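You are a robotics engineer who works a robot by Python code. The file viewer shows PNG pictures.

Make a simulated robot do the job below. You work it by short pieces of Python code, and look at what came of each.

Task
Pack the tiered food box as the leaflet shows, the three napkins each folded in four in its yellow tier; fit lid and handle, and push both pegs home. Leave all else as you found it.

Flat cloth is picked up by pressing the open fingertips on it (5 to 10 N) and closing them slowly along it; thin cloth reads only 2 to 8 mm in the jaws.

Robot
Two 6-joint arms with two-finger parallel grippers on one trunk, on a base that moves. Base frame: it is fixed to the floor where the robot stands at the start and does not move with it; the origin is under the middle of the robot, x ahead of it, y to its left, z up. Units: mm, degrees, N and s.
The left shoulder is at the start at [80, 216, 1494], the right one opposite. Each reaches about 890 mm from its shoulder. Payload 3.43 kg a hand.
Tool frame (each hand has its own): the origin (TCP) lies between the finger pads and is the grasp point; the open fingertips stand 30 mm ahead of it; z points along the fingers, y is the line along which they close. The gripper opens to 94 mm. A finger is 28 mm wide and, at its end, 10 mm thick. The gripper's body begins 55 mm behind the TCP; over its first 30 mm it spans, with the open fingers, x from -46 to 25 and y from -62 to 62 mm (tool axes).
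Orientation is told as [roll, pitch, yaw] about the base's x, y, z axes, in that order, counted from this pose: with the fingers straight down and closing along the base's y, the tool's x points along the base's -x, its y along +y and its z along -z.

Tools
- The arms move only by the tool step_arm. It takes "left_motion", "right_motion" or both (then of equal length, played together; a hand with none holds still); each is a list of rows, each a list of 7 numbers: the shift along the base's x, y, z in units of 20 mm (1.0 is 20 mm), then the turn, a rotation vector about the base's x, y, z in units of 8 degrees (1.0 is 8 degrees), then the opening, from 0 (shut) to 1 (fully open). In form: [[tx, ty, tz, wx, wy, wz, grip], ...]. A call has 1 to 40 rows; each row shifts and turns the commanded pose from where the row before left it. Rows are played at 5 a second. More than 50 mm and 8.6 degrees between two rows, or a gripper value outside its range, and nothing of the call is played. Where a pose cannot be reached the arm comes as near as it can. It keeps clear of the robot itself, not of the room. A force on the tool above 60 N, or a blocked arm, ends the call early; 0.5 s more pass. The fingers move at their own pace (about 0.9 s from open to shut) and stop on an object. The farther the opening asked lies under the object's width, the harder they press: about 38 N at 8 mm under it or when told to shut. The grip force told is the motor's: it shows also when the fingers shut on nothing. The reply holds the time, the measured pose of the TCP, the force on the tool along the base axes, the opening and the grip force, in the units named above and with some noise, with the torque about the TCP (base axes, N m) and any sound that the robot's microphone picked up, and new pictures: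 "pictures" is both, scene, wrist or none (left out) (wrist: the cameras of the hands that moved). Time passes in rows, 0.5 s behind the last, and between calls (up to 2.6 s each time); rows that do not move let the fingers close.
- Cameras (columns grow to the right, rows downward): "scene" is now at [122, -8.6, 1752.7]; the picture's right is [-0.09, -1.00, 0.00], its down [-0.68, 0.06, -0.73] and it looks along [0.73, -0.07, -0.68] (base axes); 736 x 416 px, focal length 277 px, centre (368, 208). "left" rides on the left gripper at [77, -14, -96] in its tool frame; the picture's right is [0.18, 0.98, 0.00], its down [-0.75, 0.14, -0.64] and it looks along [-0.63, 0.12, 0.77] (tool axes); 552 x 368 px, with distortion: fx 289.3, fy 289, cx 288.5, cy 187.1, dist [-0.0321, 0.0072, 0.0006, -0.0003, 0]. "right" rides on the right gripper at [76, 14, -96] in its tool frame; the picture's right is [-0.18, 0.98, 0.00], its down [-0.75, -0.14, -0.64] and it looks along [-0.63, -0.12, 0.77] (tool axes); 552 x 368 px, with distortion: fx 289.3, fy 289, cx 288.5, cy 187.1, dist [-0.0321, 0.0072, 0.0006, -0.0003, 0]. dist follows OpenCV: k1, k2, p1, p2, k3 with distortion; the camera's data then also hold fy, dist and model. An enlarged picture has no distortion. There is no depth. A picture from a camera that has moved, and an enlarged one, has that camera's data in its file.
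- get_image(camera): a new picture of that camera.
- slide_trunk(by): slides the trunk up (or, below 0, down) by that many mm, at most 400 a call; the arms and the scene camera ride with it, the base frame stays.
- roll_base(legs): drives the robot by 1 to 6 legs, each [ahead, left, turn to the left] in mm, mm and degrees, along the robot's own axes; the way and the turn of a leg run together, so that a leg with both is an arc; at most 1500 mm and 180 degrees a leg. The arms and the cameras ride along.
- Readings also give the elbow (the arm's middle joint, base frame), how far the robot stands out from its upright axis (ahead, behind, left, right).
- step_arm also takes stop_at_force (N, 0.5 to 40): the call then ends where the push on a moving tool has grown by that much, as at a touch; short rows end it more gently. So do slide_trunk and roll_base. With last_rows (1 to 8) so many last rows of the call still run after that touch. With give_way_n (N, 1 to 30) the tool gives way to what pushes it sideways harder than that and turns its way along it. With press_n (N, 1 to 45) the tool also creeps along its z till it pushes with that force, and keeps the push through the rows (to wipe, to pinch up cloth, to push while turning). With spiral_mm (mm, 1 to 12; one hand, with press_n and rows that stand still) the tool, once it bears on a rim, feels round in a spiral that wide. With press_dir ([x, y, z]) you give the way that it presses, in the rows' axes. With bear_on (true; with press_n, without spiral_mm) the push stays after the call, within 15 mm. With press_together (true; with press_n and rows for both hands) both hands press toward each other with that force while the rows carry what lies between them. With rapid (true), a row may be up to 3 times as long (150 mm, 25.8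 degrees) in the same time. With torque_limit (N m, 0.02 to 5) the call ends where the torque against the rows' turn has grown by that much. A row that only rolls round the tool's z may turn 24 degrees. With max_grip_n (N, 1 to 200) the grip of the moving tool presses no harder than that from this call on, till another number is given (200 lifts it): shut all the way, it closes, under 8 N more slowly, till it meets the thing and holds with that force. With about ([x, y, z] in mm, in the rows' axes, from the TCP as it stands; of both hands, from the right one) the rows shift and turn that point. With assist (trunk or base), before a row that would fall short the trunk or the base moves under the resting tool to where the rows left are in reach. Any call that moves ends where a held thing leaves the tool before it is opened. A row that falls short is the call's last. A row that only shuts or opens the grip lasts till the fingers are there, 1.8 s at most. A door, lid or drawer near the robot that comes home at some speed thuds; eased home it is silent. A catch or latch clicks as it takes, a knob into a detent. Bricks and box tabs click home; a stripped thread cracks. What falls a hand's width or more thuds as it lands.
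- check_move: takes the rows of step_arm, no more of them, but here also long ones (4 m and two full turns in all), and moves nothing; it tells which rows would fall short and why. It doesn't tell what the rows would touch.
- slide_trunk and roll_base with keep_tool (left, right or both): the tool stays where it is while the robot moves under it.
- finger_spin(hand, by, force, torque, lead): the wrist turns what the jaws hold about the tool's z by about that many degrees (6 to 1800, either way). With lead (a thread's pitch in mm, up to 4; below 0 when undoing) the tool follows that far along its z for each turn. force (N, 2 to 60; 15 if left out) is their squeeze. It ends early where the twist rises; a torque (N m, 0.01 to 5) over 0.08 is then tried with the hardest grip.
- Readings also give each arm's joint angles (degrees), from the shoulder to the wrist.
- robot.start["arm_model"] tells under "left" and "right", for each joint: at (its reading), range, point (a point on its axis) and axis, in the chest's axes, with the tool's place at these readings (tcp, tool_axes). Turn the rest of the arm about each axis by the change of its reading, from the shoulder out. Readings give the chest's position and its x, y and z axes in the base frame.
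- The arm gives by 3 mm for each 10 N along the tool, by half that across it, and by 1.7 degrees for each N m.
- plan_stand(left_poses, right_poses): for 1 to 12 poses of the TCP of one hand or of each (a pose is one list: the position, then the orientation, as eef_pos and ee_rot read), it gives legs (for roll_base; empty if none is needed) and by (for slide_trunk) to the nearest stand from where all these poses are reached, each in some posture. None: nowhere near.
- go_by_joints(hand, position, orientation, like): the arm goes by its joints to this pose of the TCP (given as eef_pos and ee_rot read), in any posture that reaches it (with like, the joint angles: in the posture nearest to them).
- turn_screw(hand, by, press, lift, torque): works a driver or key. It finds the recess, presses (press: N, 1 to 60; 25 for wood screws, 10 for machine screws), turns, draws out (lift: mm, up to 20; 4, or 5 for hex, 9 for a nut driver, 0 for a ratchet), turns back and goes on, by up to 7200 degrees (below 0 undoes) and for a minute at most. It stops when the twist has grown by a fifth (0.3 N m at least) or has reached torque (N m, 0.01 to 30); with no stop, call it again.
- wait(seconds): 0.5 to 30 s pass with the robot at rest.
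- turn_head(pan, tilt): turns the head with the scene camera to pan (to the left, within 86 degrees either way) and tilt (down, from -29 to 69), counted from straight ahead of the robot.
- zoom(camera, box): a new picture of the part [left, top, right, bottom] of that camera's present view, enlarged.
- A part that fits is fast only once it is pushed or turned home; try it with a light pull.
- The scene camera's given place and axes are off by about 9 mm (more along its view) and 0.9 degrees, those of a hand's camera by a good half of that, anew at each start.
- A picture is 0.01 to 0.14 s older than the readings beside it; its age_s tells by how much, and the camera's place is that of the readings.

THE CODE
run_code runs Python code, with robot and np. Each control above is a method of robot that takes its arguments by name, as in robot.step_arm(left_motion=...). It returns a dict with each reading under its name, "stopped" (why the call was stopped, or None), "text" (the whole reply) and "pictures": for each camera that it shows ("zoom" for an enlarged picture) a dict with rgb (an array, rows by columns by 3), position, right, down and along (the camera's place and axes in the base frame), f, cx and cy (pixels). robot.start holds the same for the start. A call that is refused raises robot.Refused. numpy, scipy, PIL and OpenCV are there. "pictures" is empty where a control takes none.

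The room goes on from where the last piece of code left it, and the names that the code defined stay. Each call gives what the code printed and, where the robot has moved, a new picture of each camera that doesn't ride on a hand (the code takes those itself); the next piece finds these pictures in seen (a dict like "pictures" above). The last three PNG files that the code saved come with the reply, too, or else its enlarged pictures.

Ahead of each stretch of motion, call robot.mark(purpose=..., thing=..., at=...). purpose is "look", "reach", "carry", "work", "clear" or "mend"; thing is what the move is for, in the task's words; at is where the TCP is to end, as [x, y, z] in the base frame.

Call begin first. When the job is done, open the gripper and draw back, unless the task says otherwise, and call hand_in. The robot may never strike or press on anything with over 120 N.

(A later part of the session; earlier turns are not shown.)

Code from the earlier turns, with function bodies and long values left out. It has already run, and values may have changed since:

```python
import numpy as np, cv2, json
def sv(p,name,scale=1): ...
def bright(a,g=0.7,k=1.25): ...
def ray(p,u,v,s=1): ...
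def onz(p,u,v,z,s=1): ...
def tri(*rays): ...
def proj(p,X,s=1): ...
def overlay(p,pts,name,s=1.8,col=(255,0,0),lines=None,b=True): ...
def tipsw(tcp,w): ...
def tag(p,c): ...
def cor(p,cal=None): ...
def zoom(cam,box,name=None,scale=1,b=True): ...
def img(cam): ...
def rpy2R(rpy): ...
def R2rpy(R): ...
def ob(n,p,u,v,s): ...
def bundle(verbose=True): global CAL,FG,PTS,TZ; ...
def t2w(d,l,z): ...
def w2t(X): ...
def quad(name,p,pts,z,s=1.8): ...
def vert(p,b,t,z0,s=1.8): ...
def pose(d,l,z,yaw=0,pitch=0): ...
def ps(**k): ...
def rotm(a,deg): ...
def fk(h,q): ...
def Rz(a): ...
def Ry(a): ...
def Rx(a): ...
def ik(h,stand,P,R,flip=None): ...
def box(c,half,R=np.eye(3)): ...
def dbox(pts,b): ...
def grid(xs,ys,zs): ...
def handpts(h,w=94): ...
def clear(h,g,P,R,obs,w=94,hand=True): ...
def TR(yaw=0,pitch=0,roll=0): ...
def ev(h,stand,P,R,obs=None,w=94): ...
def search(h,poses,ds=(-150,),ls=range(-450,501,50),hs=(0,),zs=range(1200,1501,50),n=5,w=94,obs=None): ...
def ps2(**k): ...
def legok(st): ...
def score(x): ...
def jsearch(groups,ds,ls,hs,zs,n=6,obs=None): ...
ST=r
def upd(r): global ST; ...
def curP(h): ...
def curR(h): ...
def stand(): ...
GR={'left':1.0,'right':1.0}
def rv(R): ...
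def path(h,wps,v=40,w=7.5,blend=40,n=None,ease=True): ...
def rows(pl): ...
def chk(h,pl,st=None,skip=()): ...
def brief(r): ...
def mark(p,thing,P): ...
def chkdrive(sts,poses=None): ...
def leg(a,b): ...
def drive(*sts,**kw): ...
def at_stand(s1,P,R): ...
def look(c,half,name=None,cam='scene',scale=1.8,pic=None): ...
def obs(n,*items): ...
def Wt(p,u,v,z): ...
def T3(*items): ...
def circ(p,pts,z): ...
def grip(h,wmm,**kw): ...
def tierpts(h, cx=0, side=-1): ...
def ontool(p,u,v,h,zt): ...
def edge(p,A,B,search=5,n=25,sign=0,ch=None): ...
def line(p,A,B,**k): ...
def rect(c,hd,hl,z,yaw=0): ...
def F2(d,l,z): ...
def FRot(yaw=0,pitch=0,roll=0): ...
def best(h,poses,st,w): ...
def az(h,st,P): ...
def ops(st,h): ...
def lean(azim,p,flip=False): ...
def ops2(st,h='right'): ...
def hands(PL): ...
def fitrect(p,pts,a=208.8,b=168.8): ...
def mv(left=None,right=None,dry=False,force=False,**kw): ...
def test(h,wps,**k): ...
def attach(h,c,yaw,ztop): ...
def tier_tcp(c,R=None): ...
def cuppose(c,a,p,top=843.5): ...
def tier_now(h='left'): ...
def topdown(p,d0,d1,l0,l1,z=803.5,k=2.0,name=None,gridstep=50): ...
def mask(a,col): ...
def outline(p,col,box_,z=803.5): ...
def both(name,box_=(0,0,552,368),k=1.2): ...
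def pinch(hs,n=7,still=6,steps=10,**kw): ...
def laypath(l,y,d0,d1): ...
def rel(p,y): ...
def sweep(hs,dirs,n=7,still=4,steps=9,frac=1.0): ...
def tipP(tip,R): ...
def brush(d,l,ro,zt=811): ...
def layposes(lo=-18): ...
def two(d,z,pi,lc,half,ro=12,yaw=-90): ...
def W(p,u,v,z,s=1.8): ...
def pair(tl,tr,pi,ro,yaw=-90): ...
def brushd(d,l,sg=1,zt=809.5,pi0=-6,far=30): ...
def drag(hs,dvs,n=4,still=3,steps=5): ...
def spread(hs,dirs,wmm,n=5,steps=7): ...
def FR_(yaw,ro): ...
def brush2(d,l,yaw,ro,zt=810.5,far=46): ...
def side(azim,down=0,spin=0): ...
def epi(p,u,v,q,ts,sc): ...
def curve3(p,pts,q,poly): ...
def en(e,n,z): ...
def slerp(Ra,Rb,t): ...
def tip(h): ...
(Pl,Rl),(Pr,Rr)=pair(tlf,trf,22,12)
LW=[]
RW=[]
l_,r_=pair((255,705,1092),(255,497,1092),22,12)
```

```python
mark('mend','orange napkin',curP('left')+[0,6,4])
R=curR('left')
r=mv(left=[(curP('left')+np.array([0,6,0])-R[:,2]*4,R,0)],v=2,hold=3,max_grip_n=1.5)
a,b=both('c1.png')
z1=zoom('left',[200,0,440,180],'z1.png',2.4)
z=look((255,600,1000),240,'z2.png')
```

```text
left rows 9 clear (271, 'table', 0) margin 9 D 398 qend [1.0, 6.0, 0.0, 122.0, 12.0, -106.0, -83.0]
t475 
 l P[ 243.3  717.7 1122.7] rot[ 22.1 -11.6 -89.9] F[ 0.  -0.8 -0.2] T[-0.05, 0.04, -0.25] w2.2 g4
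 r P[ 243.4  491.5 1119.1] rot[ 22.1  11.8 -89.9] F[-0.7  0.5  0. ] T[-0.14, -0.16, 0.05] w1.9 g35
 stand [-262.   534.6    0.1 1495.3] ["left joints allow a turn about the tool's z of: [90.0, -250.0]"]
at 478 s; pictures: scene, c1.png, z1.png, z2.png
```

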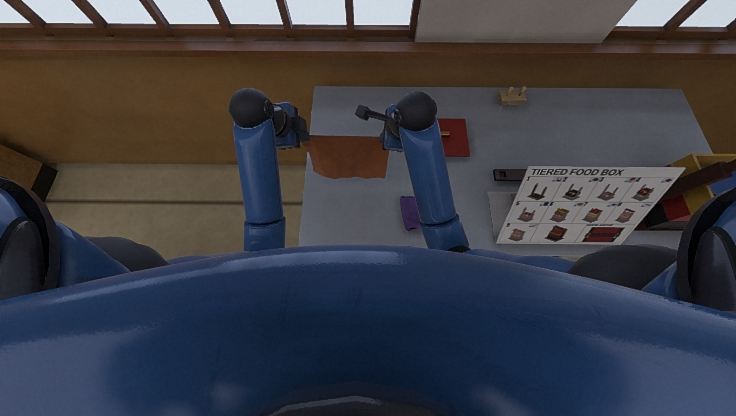

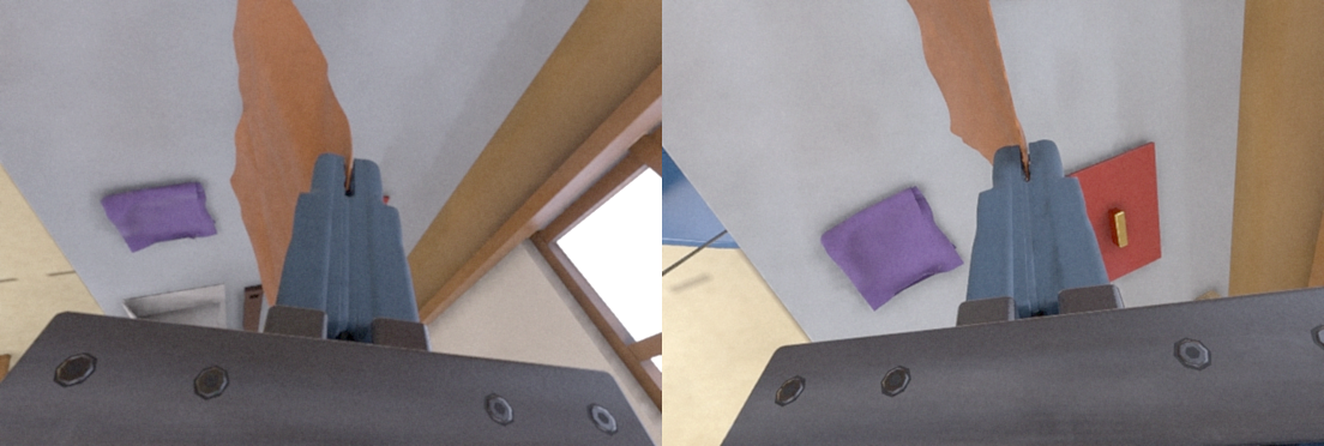

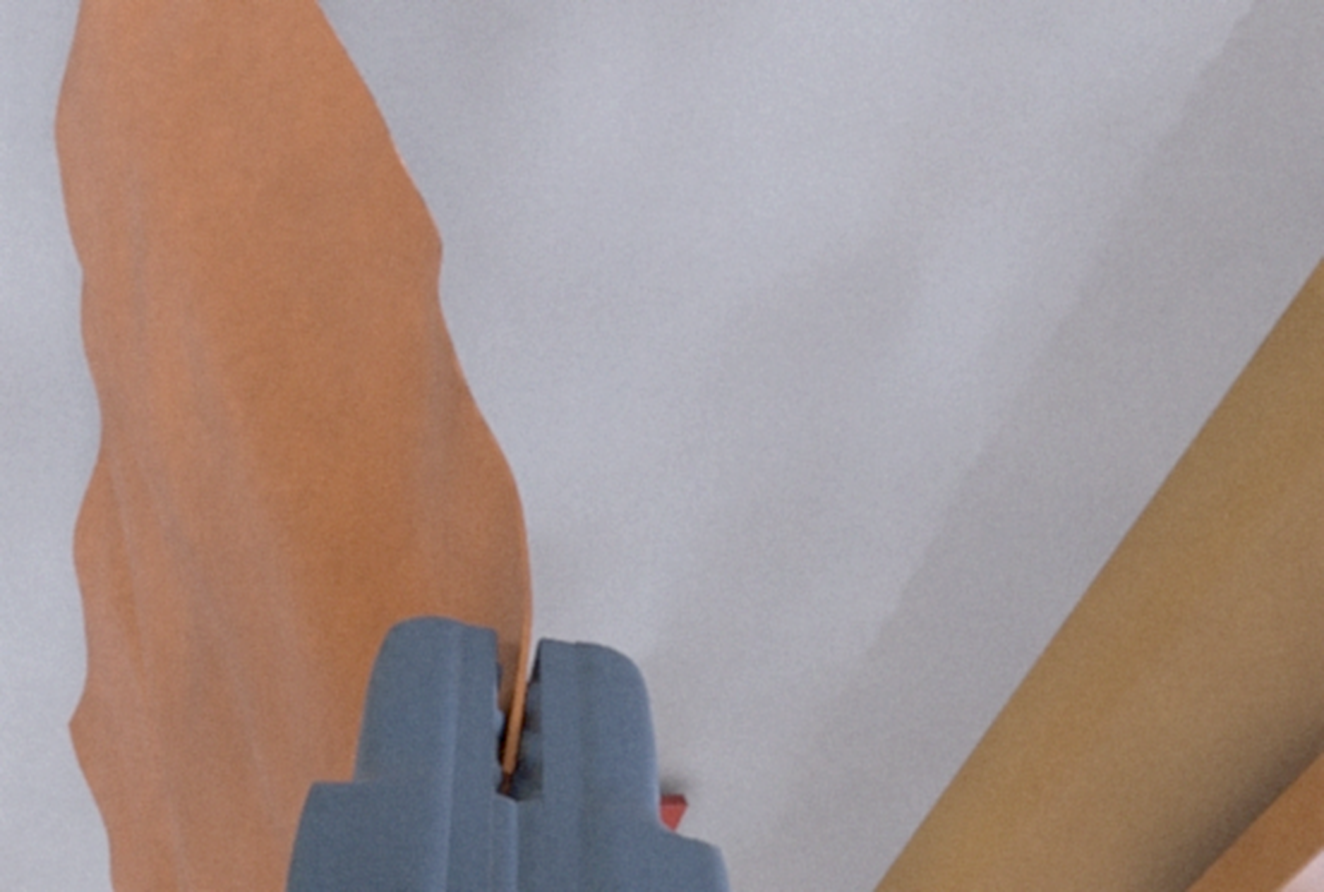

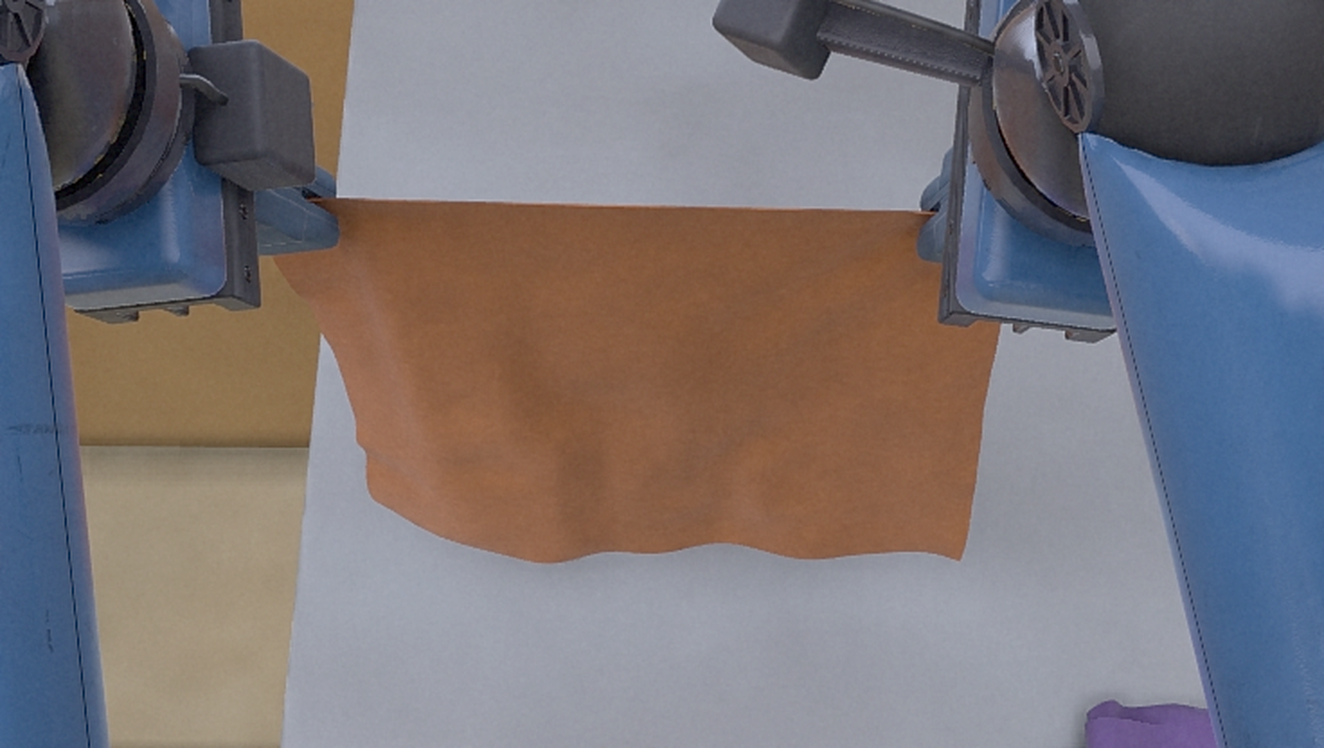

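```python
print(T3((z,963,560),(b,(951-662)*2,266)), T3((z,963,560),(a,462,362)),T3((a,462,362),(b,(951-662)*2,266)))
print(tip('left'),tip('right'))
zl=zoom('left',[100,0,400,200],'z1.png',2.4)
zr=zoom('right',[140,0,440,200],'z3.png',2.4)
```

```text
(array([260.3, 481.1, 844.5]), [1.6, 1.6]) (array([244.4, 485.3, 867.1]), [3.9, 3.9]) (array([250. , 482.9, 862.8]), [8.5, 8.5])
[ 254.6  712.1 1095.5] [ 254.7  497.2 1091.9]
at 478 s; pictures: z1.png, z3.png
```

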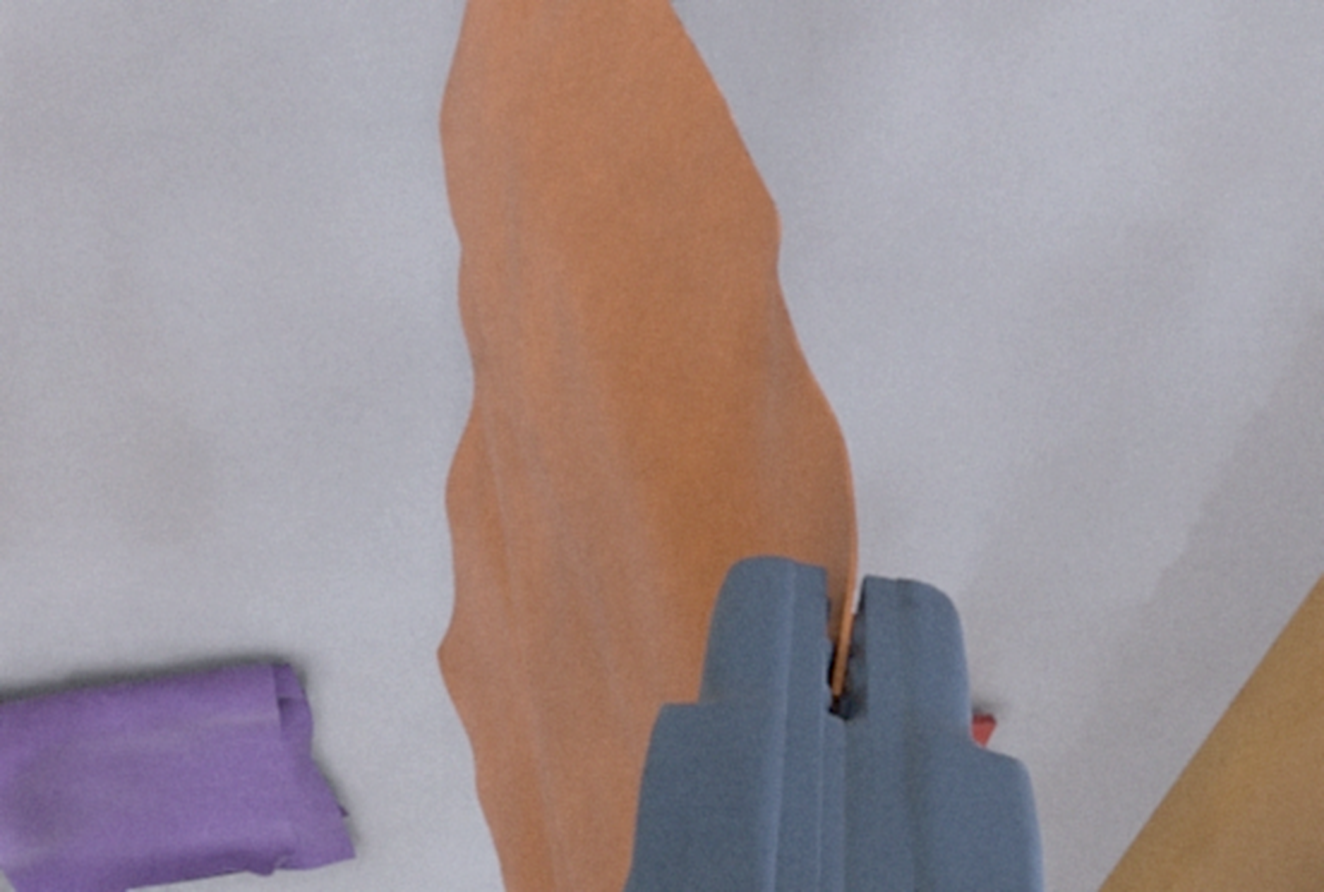

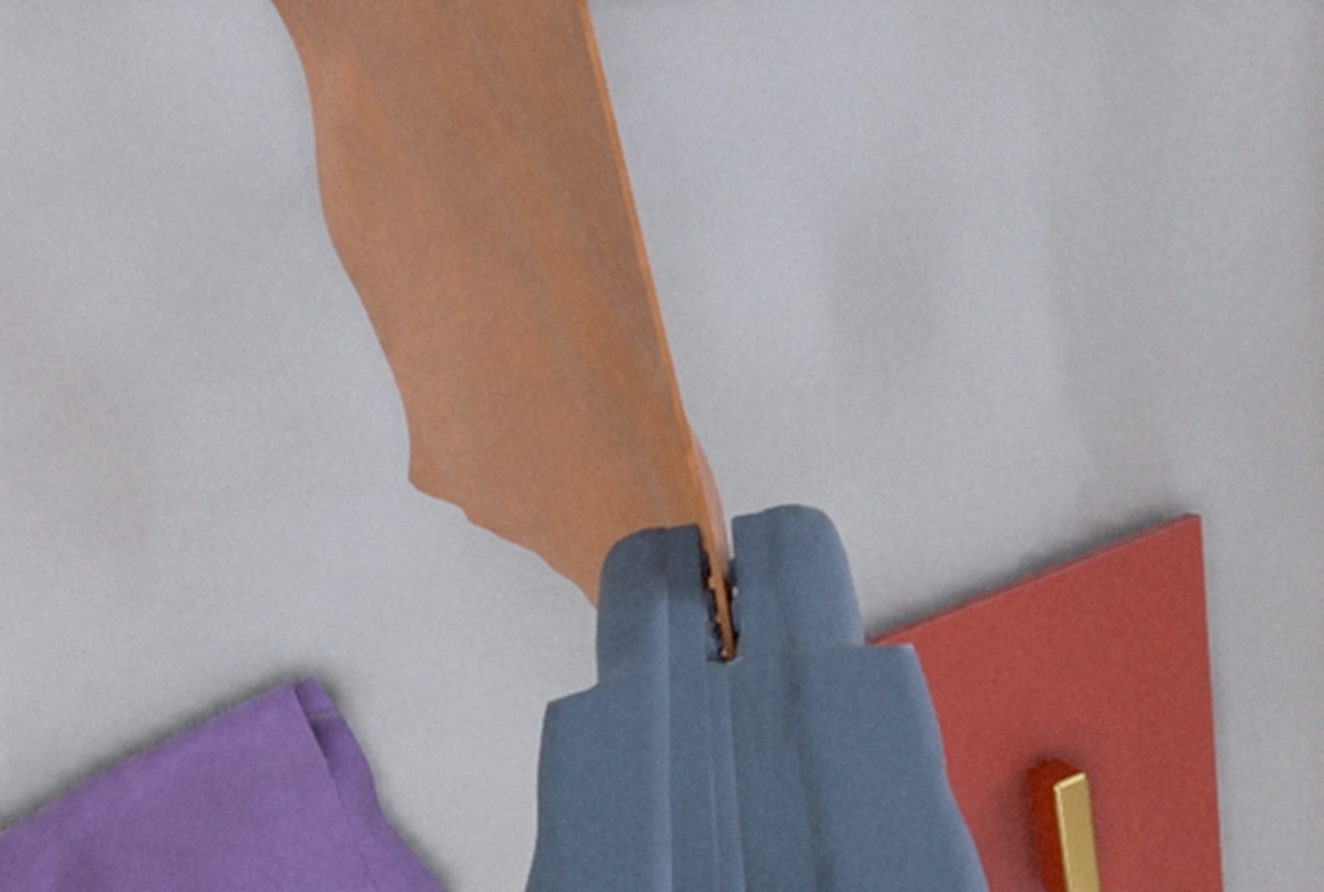

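```python
LW=[];RW=[]
for d,zt,pi in [(260,1052,17),(205,985,14),(112,938,16)]:
    l_,r_=pair((d,711,zt+3),(d,499,zt),pi,12); LW.append((*l_,0)); RW.append((*r_,0))
    print(ev('left',stand(),*l_,w=0),ev('right',stand(),*r_,w=0))
PL=mv(left=LW,right=RW,v=14,dry=True)
```

```text
{'q': [1.0, 7.0, 0.0, 114.0, 12.0, -104.0, -85.0], 'm': 11, 'c': 268, 'k': 'table', 'D': 434} {'q': [-20.0, 10.0, 0.0, 109.0, 5.0, -100.0, 113.0], 'm': 15, 'c': 270, 'k': 'table', 'D': 455}
{'q': [1.0, -2.0, 0.0, 114.0, 12.0, -97.0, -87.0], 'm': 18, 'c': 207, 'k': 'table', 'D': 436} {'q': [-22.0, 1.0, 0.0, 109.0, 6.0, -93.0, 114.0], 'm': 22, 'c': 204, 'k': 'table', 'D': 457}
{'q': [2.0, -20.0, 0.0, 120.0, 12.0, -84.0, -90.0], 'm': 27, 'c': 159, 'k': 'table', 'D': 405} {'q': [-30.0, -14.0, 0.0, 115.0, 2.0, -81.0, 122.0], 'm': 32, 'c': 156, 'k': 'table', 'D': 428}
left rows 18 clear (159, 'table', 18) margin 9 D 434 qend [2.0, -20.0, 0.0, 120.0, 12.0, -84.0, -90.0]
right rows 18 clear (156, 'table', 18) margin 13 D 454 qend [-30.0, -14.0, 0.0, 115.0, 2.0, -81.0, 122.0]
every row is in reach
at 478 s; pictures: scene
```

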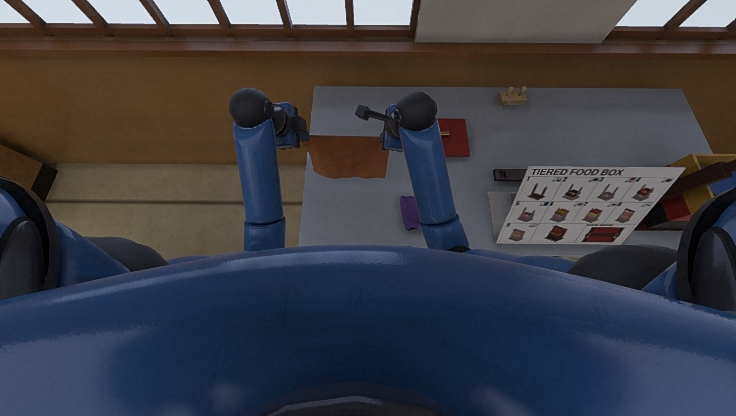

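```python
LW=[];RW=[]
for d,zt,pi in [(260,1052,17),(205,985,9),(112,938,3)]:
    l_,r_=pair((d,711,zt+2),(d,499,zt),pi,12); LW.append((*l_,0)); RW.append((*r_,0))
mark('work','orange napkin',LW[-1][0])
r=mv(left=LW,right=RW,v=14,max_grip_n=200)
a,b=both('c1.png')
z=look((180,605,803),220,'z2.png')
_=topdown(z,60,330,440,780,name='z3.png',k=3)
```

```text
left rows 18 clear (163, 'table', 18) margin 9 D 445 qend [2.0, -11.0, 0.0, 115.0, 12.0, -100.0, -89.0]
right rows 18 clear (161, 'table', 18) margin 13 D 464 qend [-25.0, -7.0, 0.0, 110.0, 10.0, -95.0, 117.0]
t482 
 l P[109.8 717.4 969.3] rot[  2.9 -12.2 -90. ] F[ 0.4  1.  -0.1] T[-0.23, 0.01, 0.0] w1.9 g39
 r P[110.5 492.6 967.1] rot[  3.   12.2 -90. ] F[1.8 0.5 0. ] T[-0.14, 0.17, 0.14] w1.9 g35
 stand [-262.4  534.6    0.1 1495.3] ["left joints allow a turn about the tool's z of: [80.0, -260.0]", "right joints allow a turn about the tool's z of: [50.0, -280.0]"]
at 482 s; pictures: scene, c1.png, z2.png, z3.png
```

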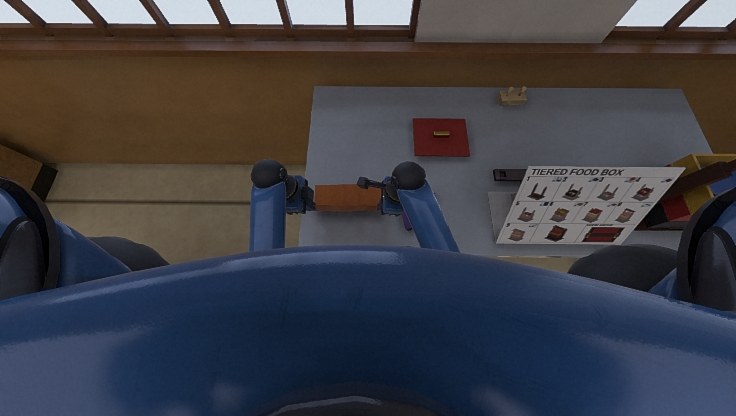

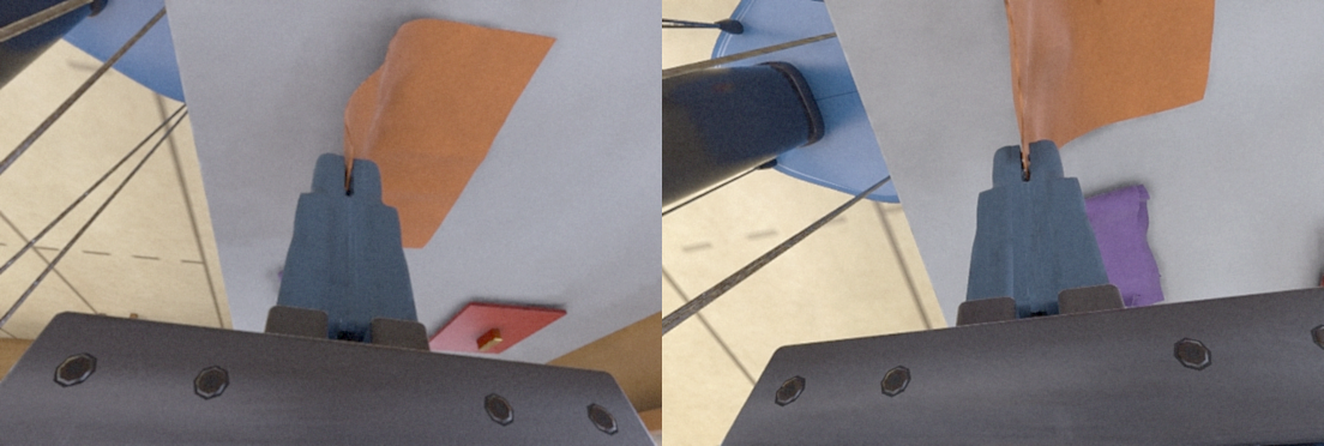

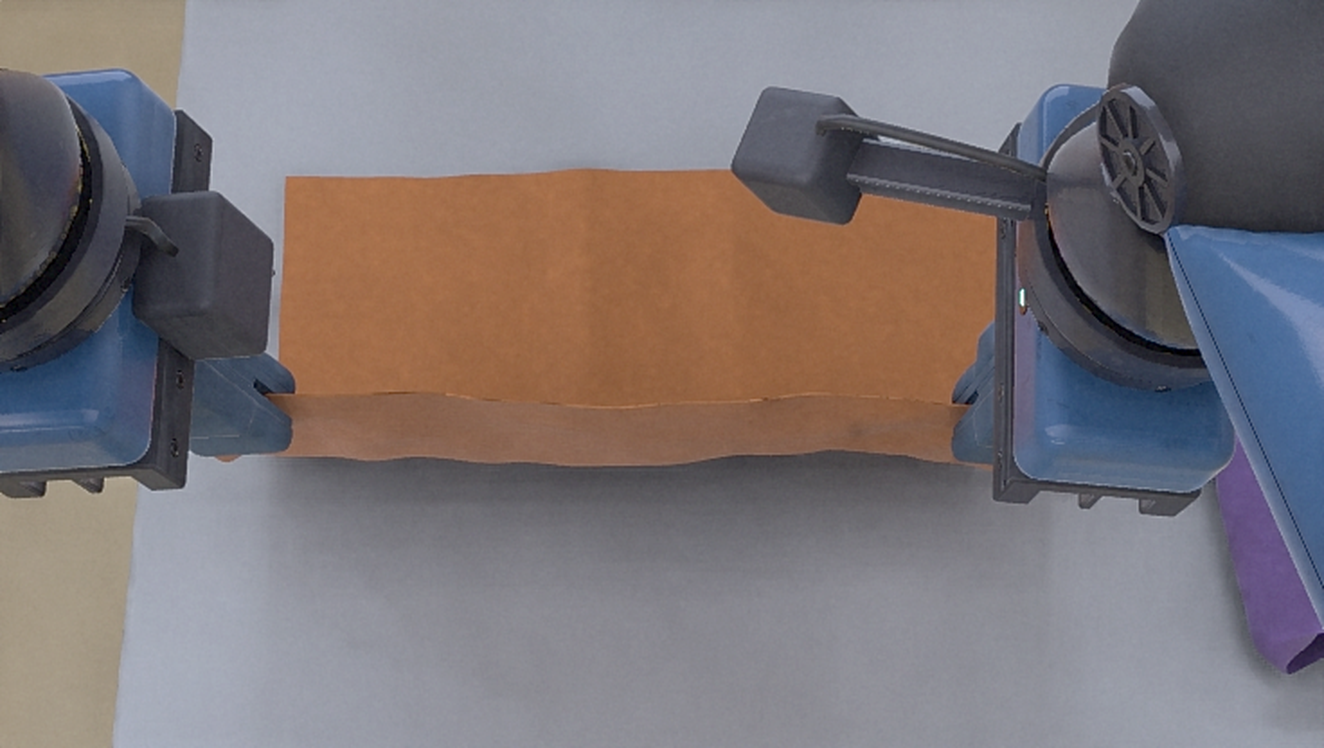

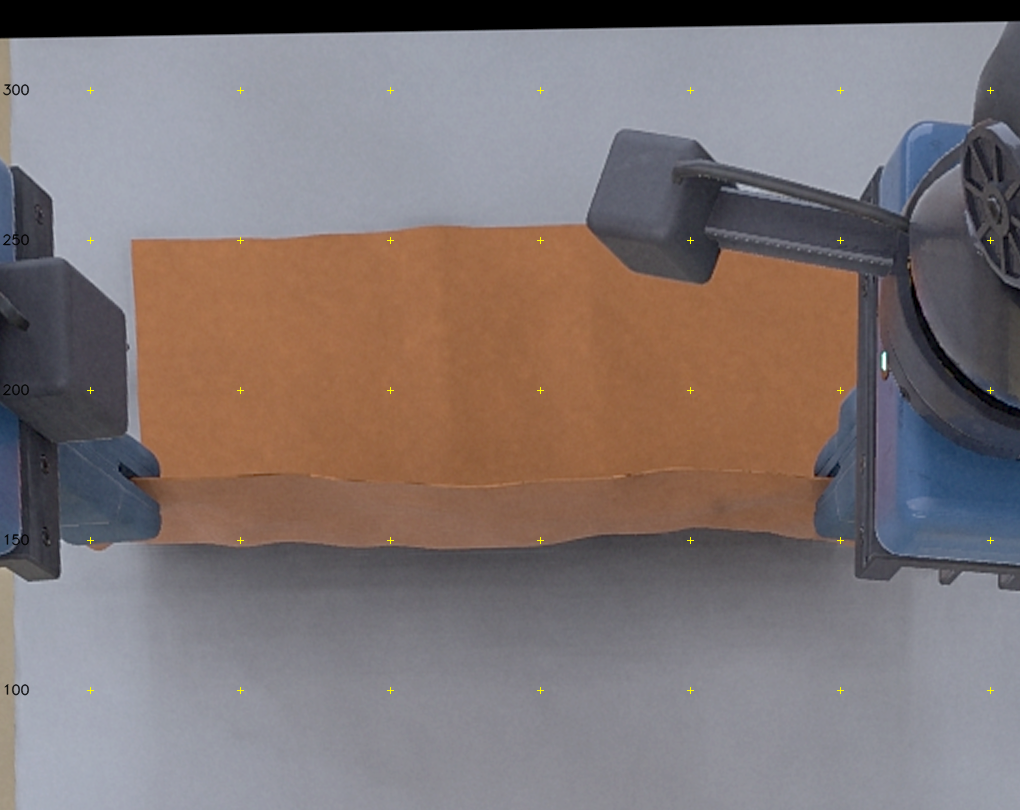

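```python
print('far-left',Wt(z,286,177,804),Wt(a,557*2,38*2,804),T3((z,286,177),(a,557*2,38*2)))
print('far-right',Wt(a,426*2,246*2,804),Wt(b,(1203-662)*2,98*2,804),T3((a,426*2,246*2),(b,(1203-662)*2,98*2)))
zl=zoom('left',[230,50,380,200],'z1.png',2.4)
zr=zoom('right',[230,50,380,200],'z3.png',2.4)
```

```text
far-left [249.7 736.1 804. ] [250.3 738.5 804. ] (array([252.2, 737.2, 800.2]), [0.6, 0.6])
far-right [255.4 494.2 804. ] [250.1 487.  804. ] (array([257.2, 485.4, 796.5]), [2.8, 2.8])
at 482 s; pictures: z1.png, z3.png
```

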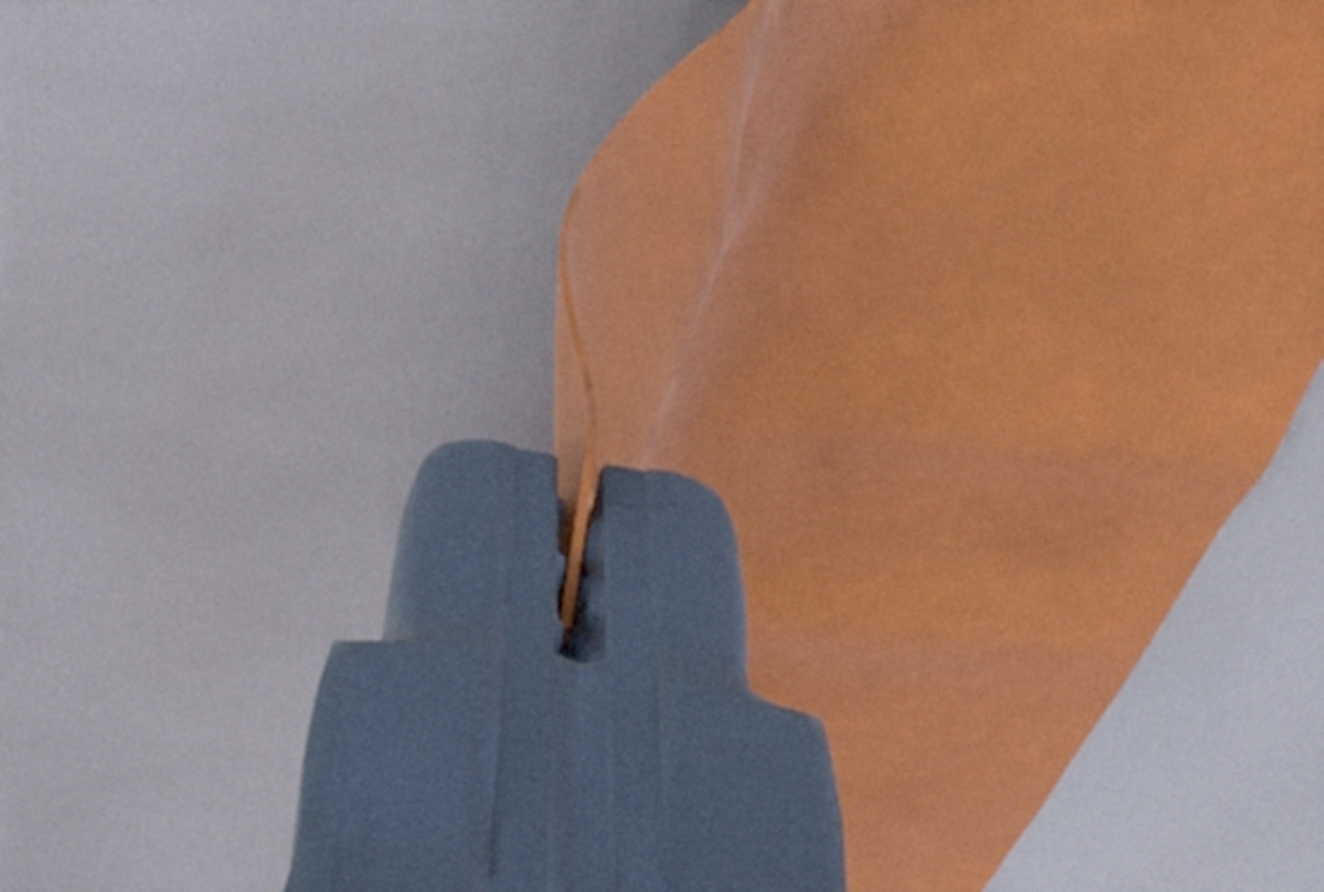

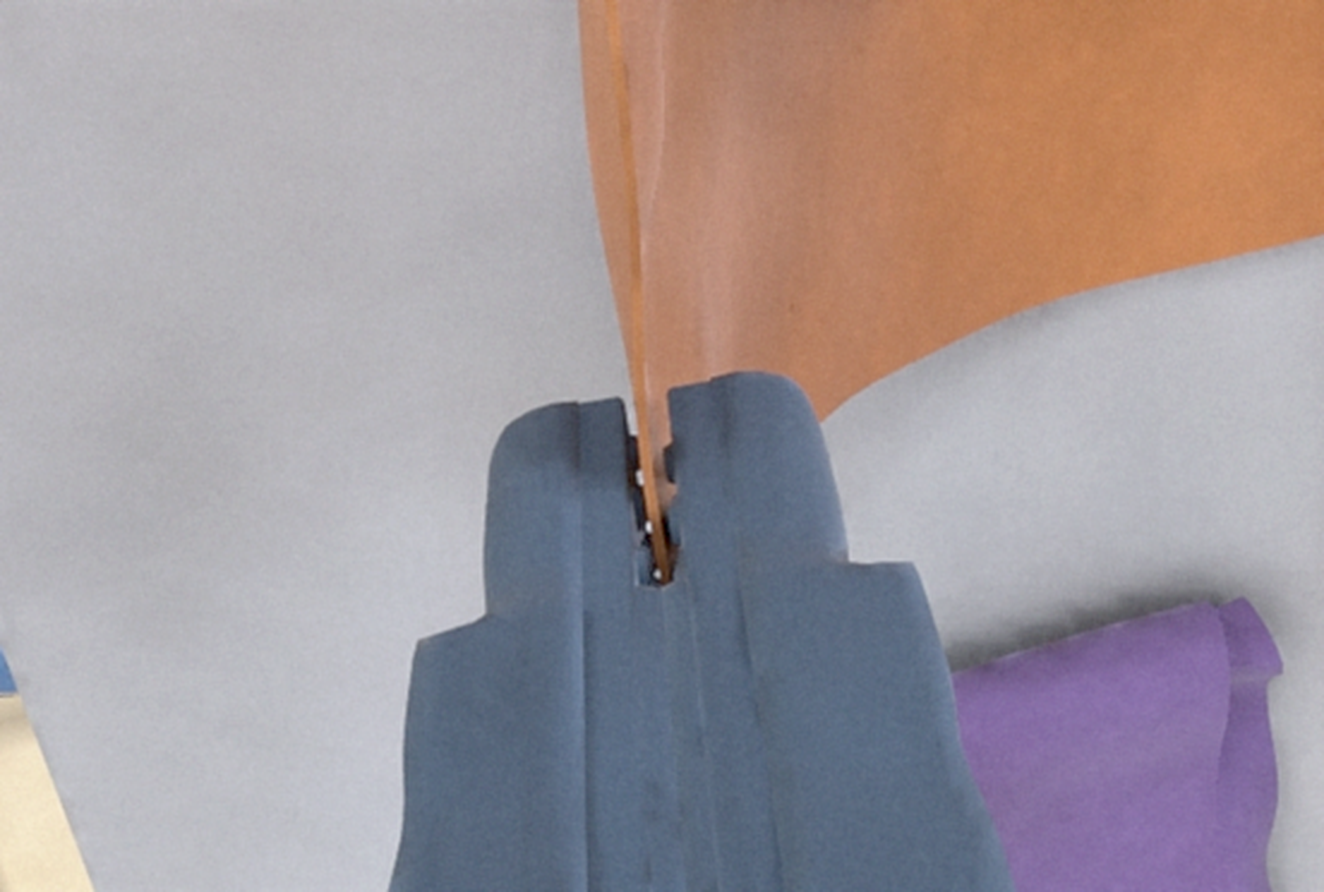

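```python
def foldpath(pend):
    LW=[];RW=[]
    for d,zt,pi,f in [(122,917,0,0),(165,900,pend*.3,.3),(205,872,pend*.6,.7),(231,838,pend*.9,1),(234,813,pend,1)]:
        l_,r_=pair((d-1*f,711+5*f,zt),(d+1*f,499+3*f,zt),pi,12); LW.append((*l_,0)); RW.append((*r_,0))
    LW[-1]=(*LW[-1],7); RW[-1]=(*RW[-1],7)
    return LW,RW
for pe in (-10,-15,-18):
    LW,RW=foldpath(pe); PL=mv(left=LW,right=RW,v=12,dry=True,blend=20)
```

```text
left rows 19 clear (33, 'table', 19) margin 15 D 646 qend [2.0, 21.0, 0.0, 51.0, 12.0, -83.0, -95.0]
right rows 19 clear (33, 'table', 19) margin 20 D 660 qend [-16.0, 26.0, 0.0, 43.0, 15.0, -76.0, 101.0]
every row is in reach
left rows 19 clear (31, 'table', 19) margin 15 D 663 qend [1.0, 27.0, 0.0, 41.0, 11.0, -84.0, -96.0]
right rows 19 clear (31, 'table', 19) margin 20 D 677 qend [-16.0, 34.0, 0.0, 29.0, 16.0, -75.0, 98.0]
every row is in reach
left rows 19 clear (30, 'table', 19) margin 14 D 674 qend [1.0, 31.0, 0.0, 32.0, 11.0, -83.0, -97.0]
right UNREACHABLE at row 18 [243.8 496.1 844. ]
right hand would fall short: row 19 (row 19: the arm is stretched; short by 4.0 mm and 0.0 degrees; the last pose is in reach with the trunk moved by -100.0 mm; with assist the robot looks for a place from which the rows are in reach)
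at 482 s; pictures: scene
```

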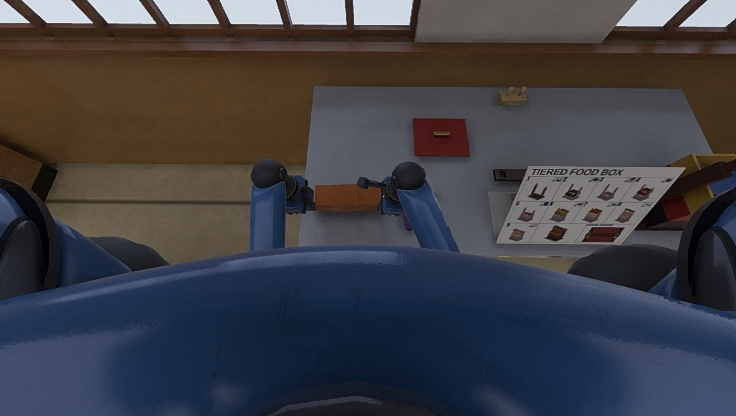

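```python
LW,RW=foldpath(-12)
mark('work','orange napkin',LW[-1][0])
r=mv(left=LW,right=RW,v=12,blend=20,quiet=True)
a,b=both('c1.png')
z=look((190,605,803),220,'z2.png')
_=topdown(z,60,330,440,780,name='z3.png',k=3)
```

```text
t487 
 l P[239.6 721.8 841.9] rot[-11.8 -11.9 -89.9] F[-0.5  0.4 -2. ] T[-0.17, 0.04, -0.13] w1.9 g38
 r P[241.8 495.9 841.7] rot[-11.8  12.1 -90.2] F[-0.8 -0.1  3.1] T[-0.17, -0.32, -0.09] w1.9 g35
 stand [-262.2  534.7    0.1 1495.3] ["left joints allow a turn about the tool's z of: [70.0, -260.0]", "right joints allow a turn about the tool's z of: [70.0, -270.0]"]
at 487 s; pictures: scene, c1.png, z2.png, z3.png
```

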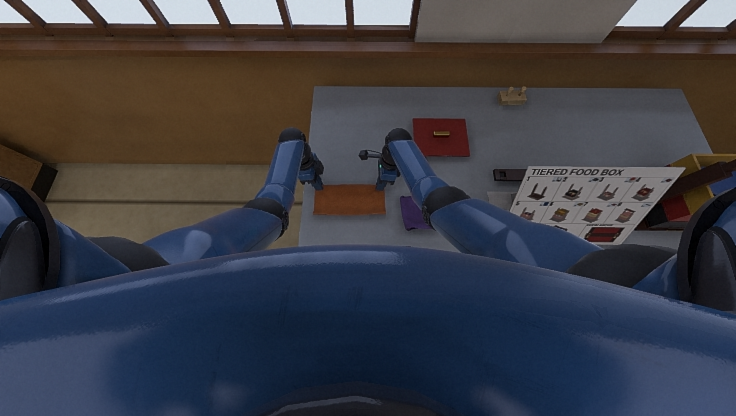

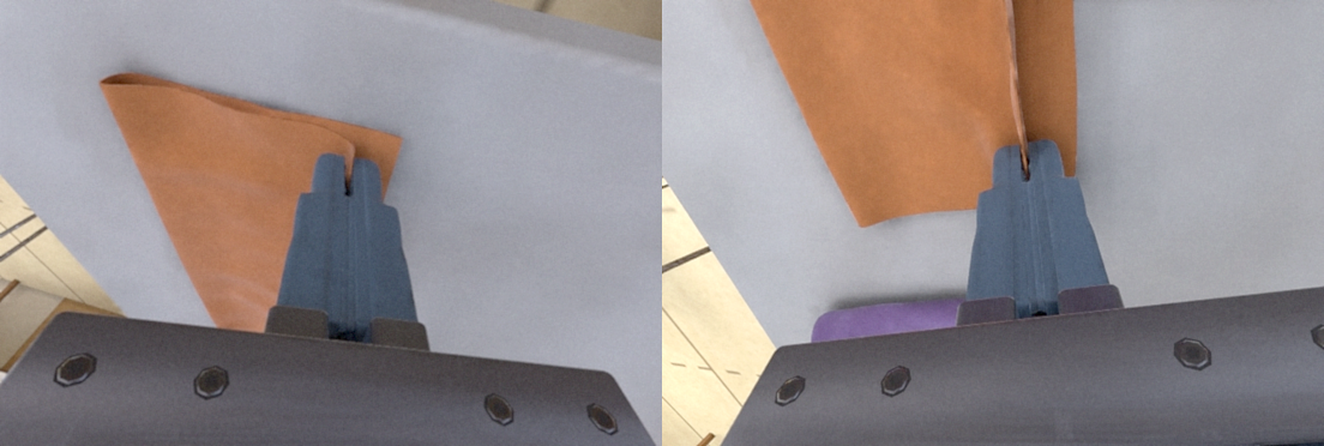

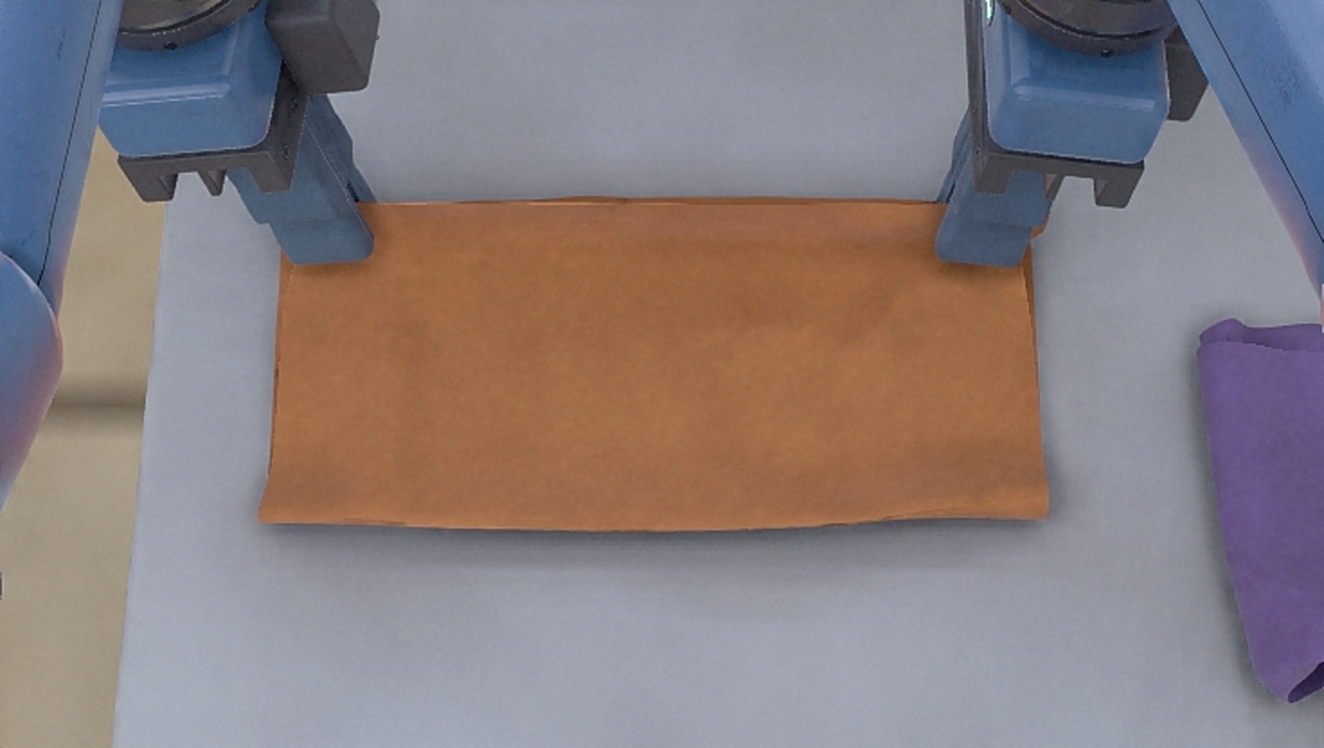

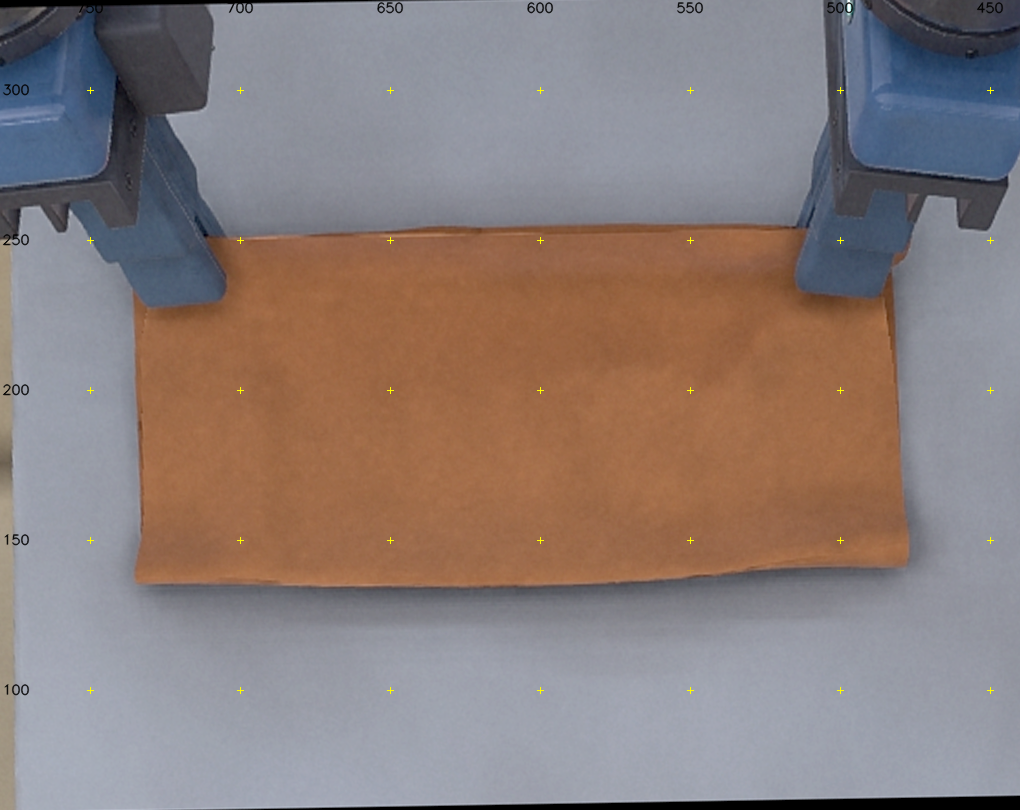

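```python
def relw(d,l,ro):
    out=[]
    for dd,zt,pi,f,w,v in [(2,813,-11,.95,8,1.5),(10,813,-7,.7,19,4),(24,813,-2,.4,21,7),(30,850,0,.2,30,14)]:
        R=TR(-90,pi,ro*f); out.append((tipP((d+dd,l,zt),R),R,w,v))
    return out
LW=relw(233.5,716,-12); RW=relw(235.5,502,12)
mark('clear','orange napkin',LW[-1][0])
r=mv(left=LW,right=RW,blend=8,quiet=True)
a,b=both('c1.png')
z=look((190,605,803),220,'z2.png')
_=topdown(z,60,330,440,780,name='z3.png',k=3)
```

```text
t489 
 l P[263.5 717.8 879.6] rot[ -0.2  -2.7 -90.2] F[-0.6  1.5 -1.3] T[-0.25, -0.05, -0.13] w29.6 g0
 r P[264.5 500.5 880.3] rot[ -0.2   2.4 -89.9] F[ 1.1  0.7 -2.7] T[-0.11, -0.03, -0.15] w29.6 g0
 stand [-262.   534.6    0.1 1495.3] ["left joints allow a turn about the tool's z of: [80.0, -260.0]", "right joints allow a turn about the tool's z of: [60.0, -280.0]"]
at 489 s; pictures: scene, c1.png, z2.png, z3.png
```

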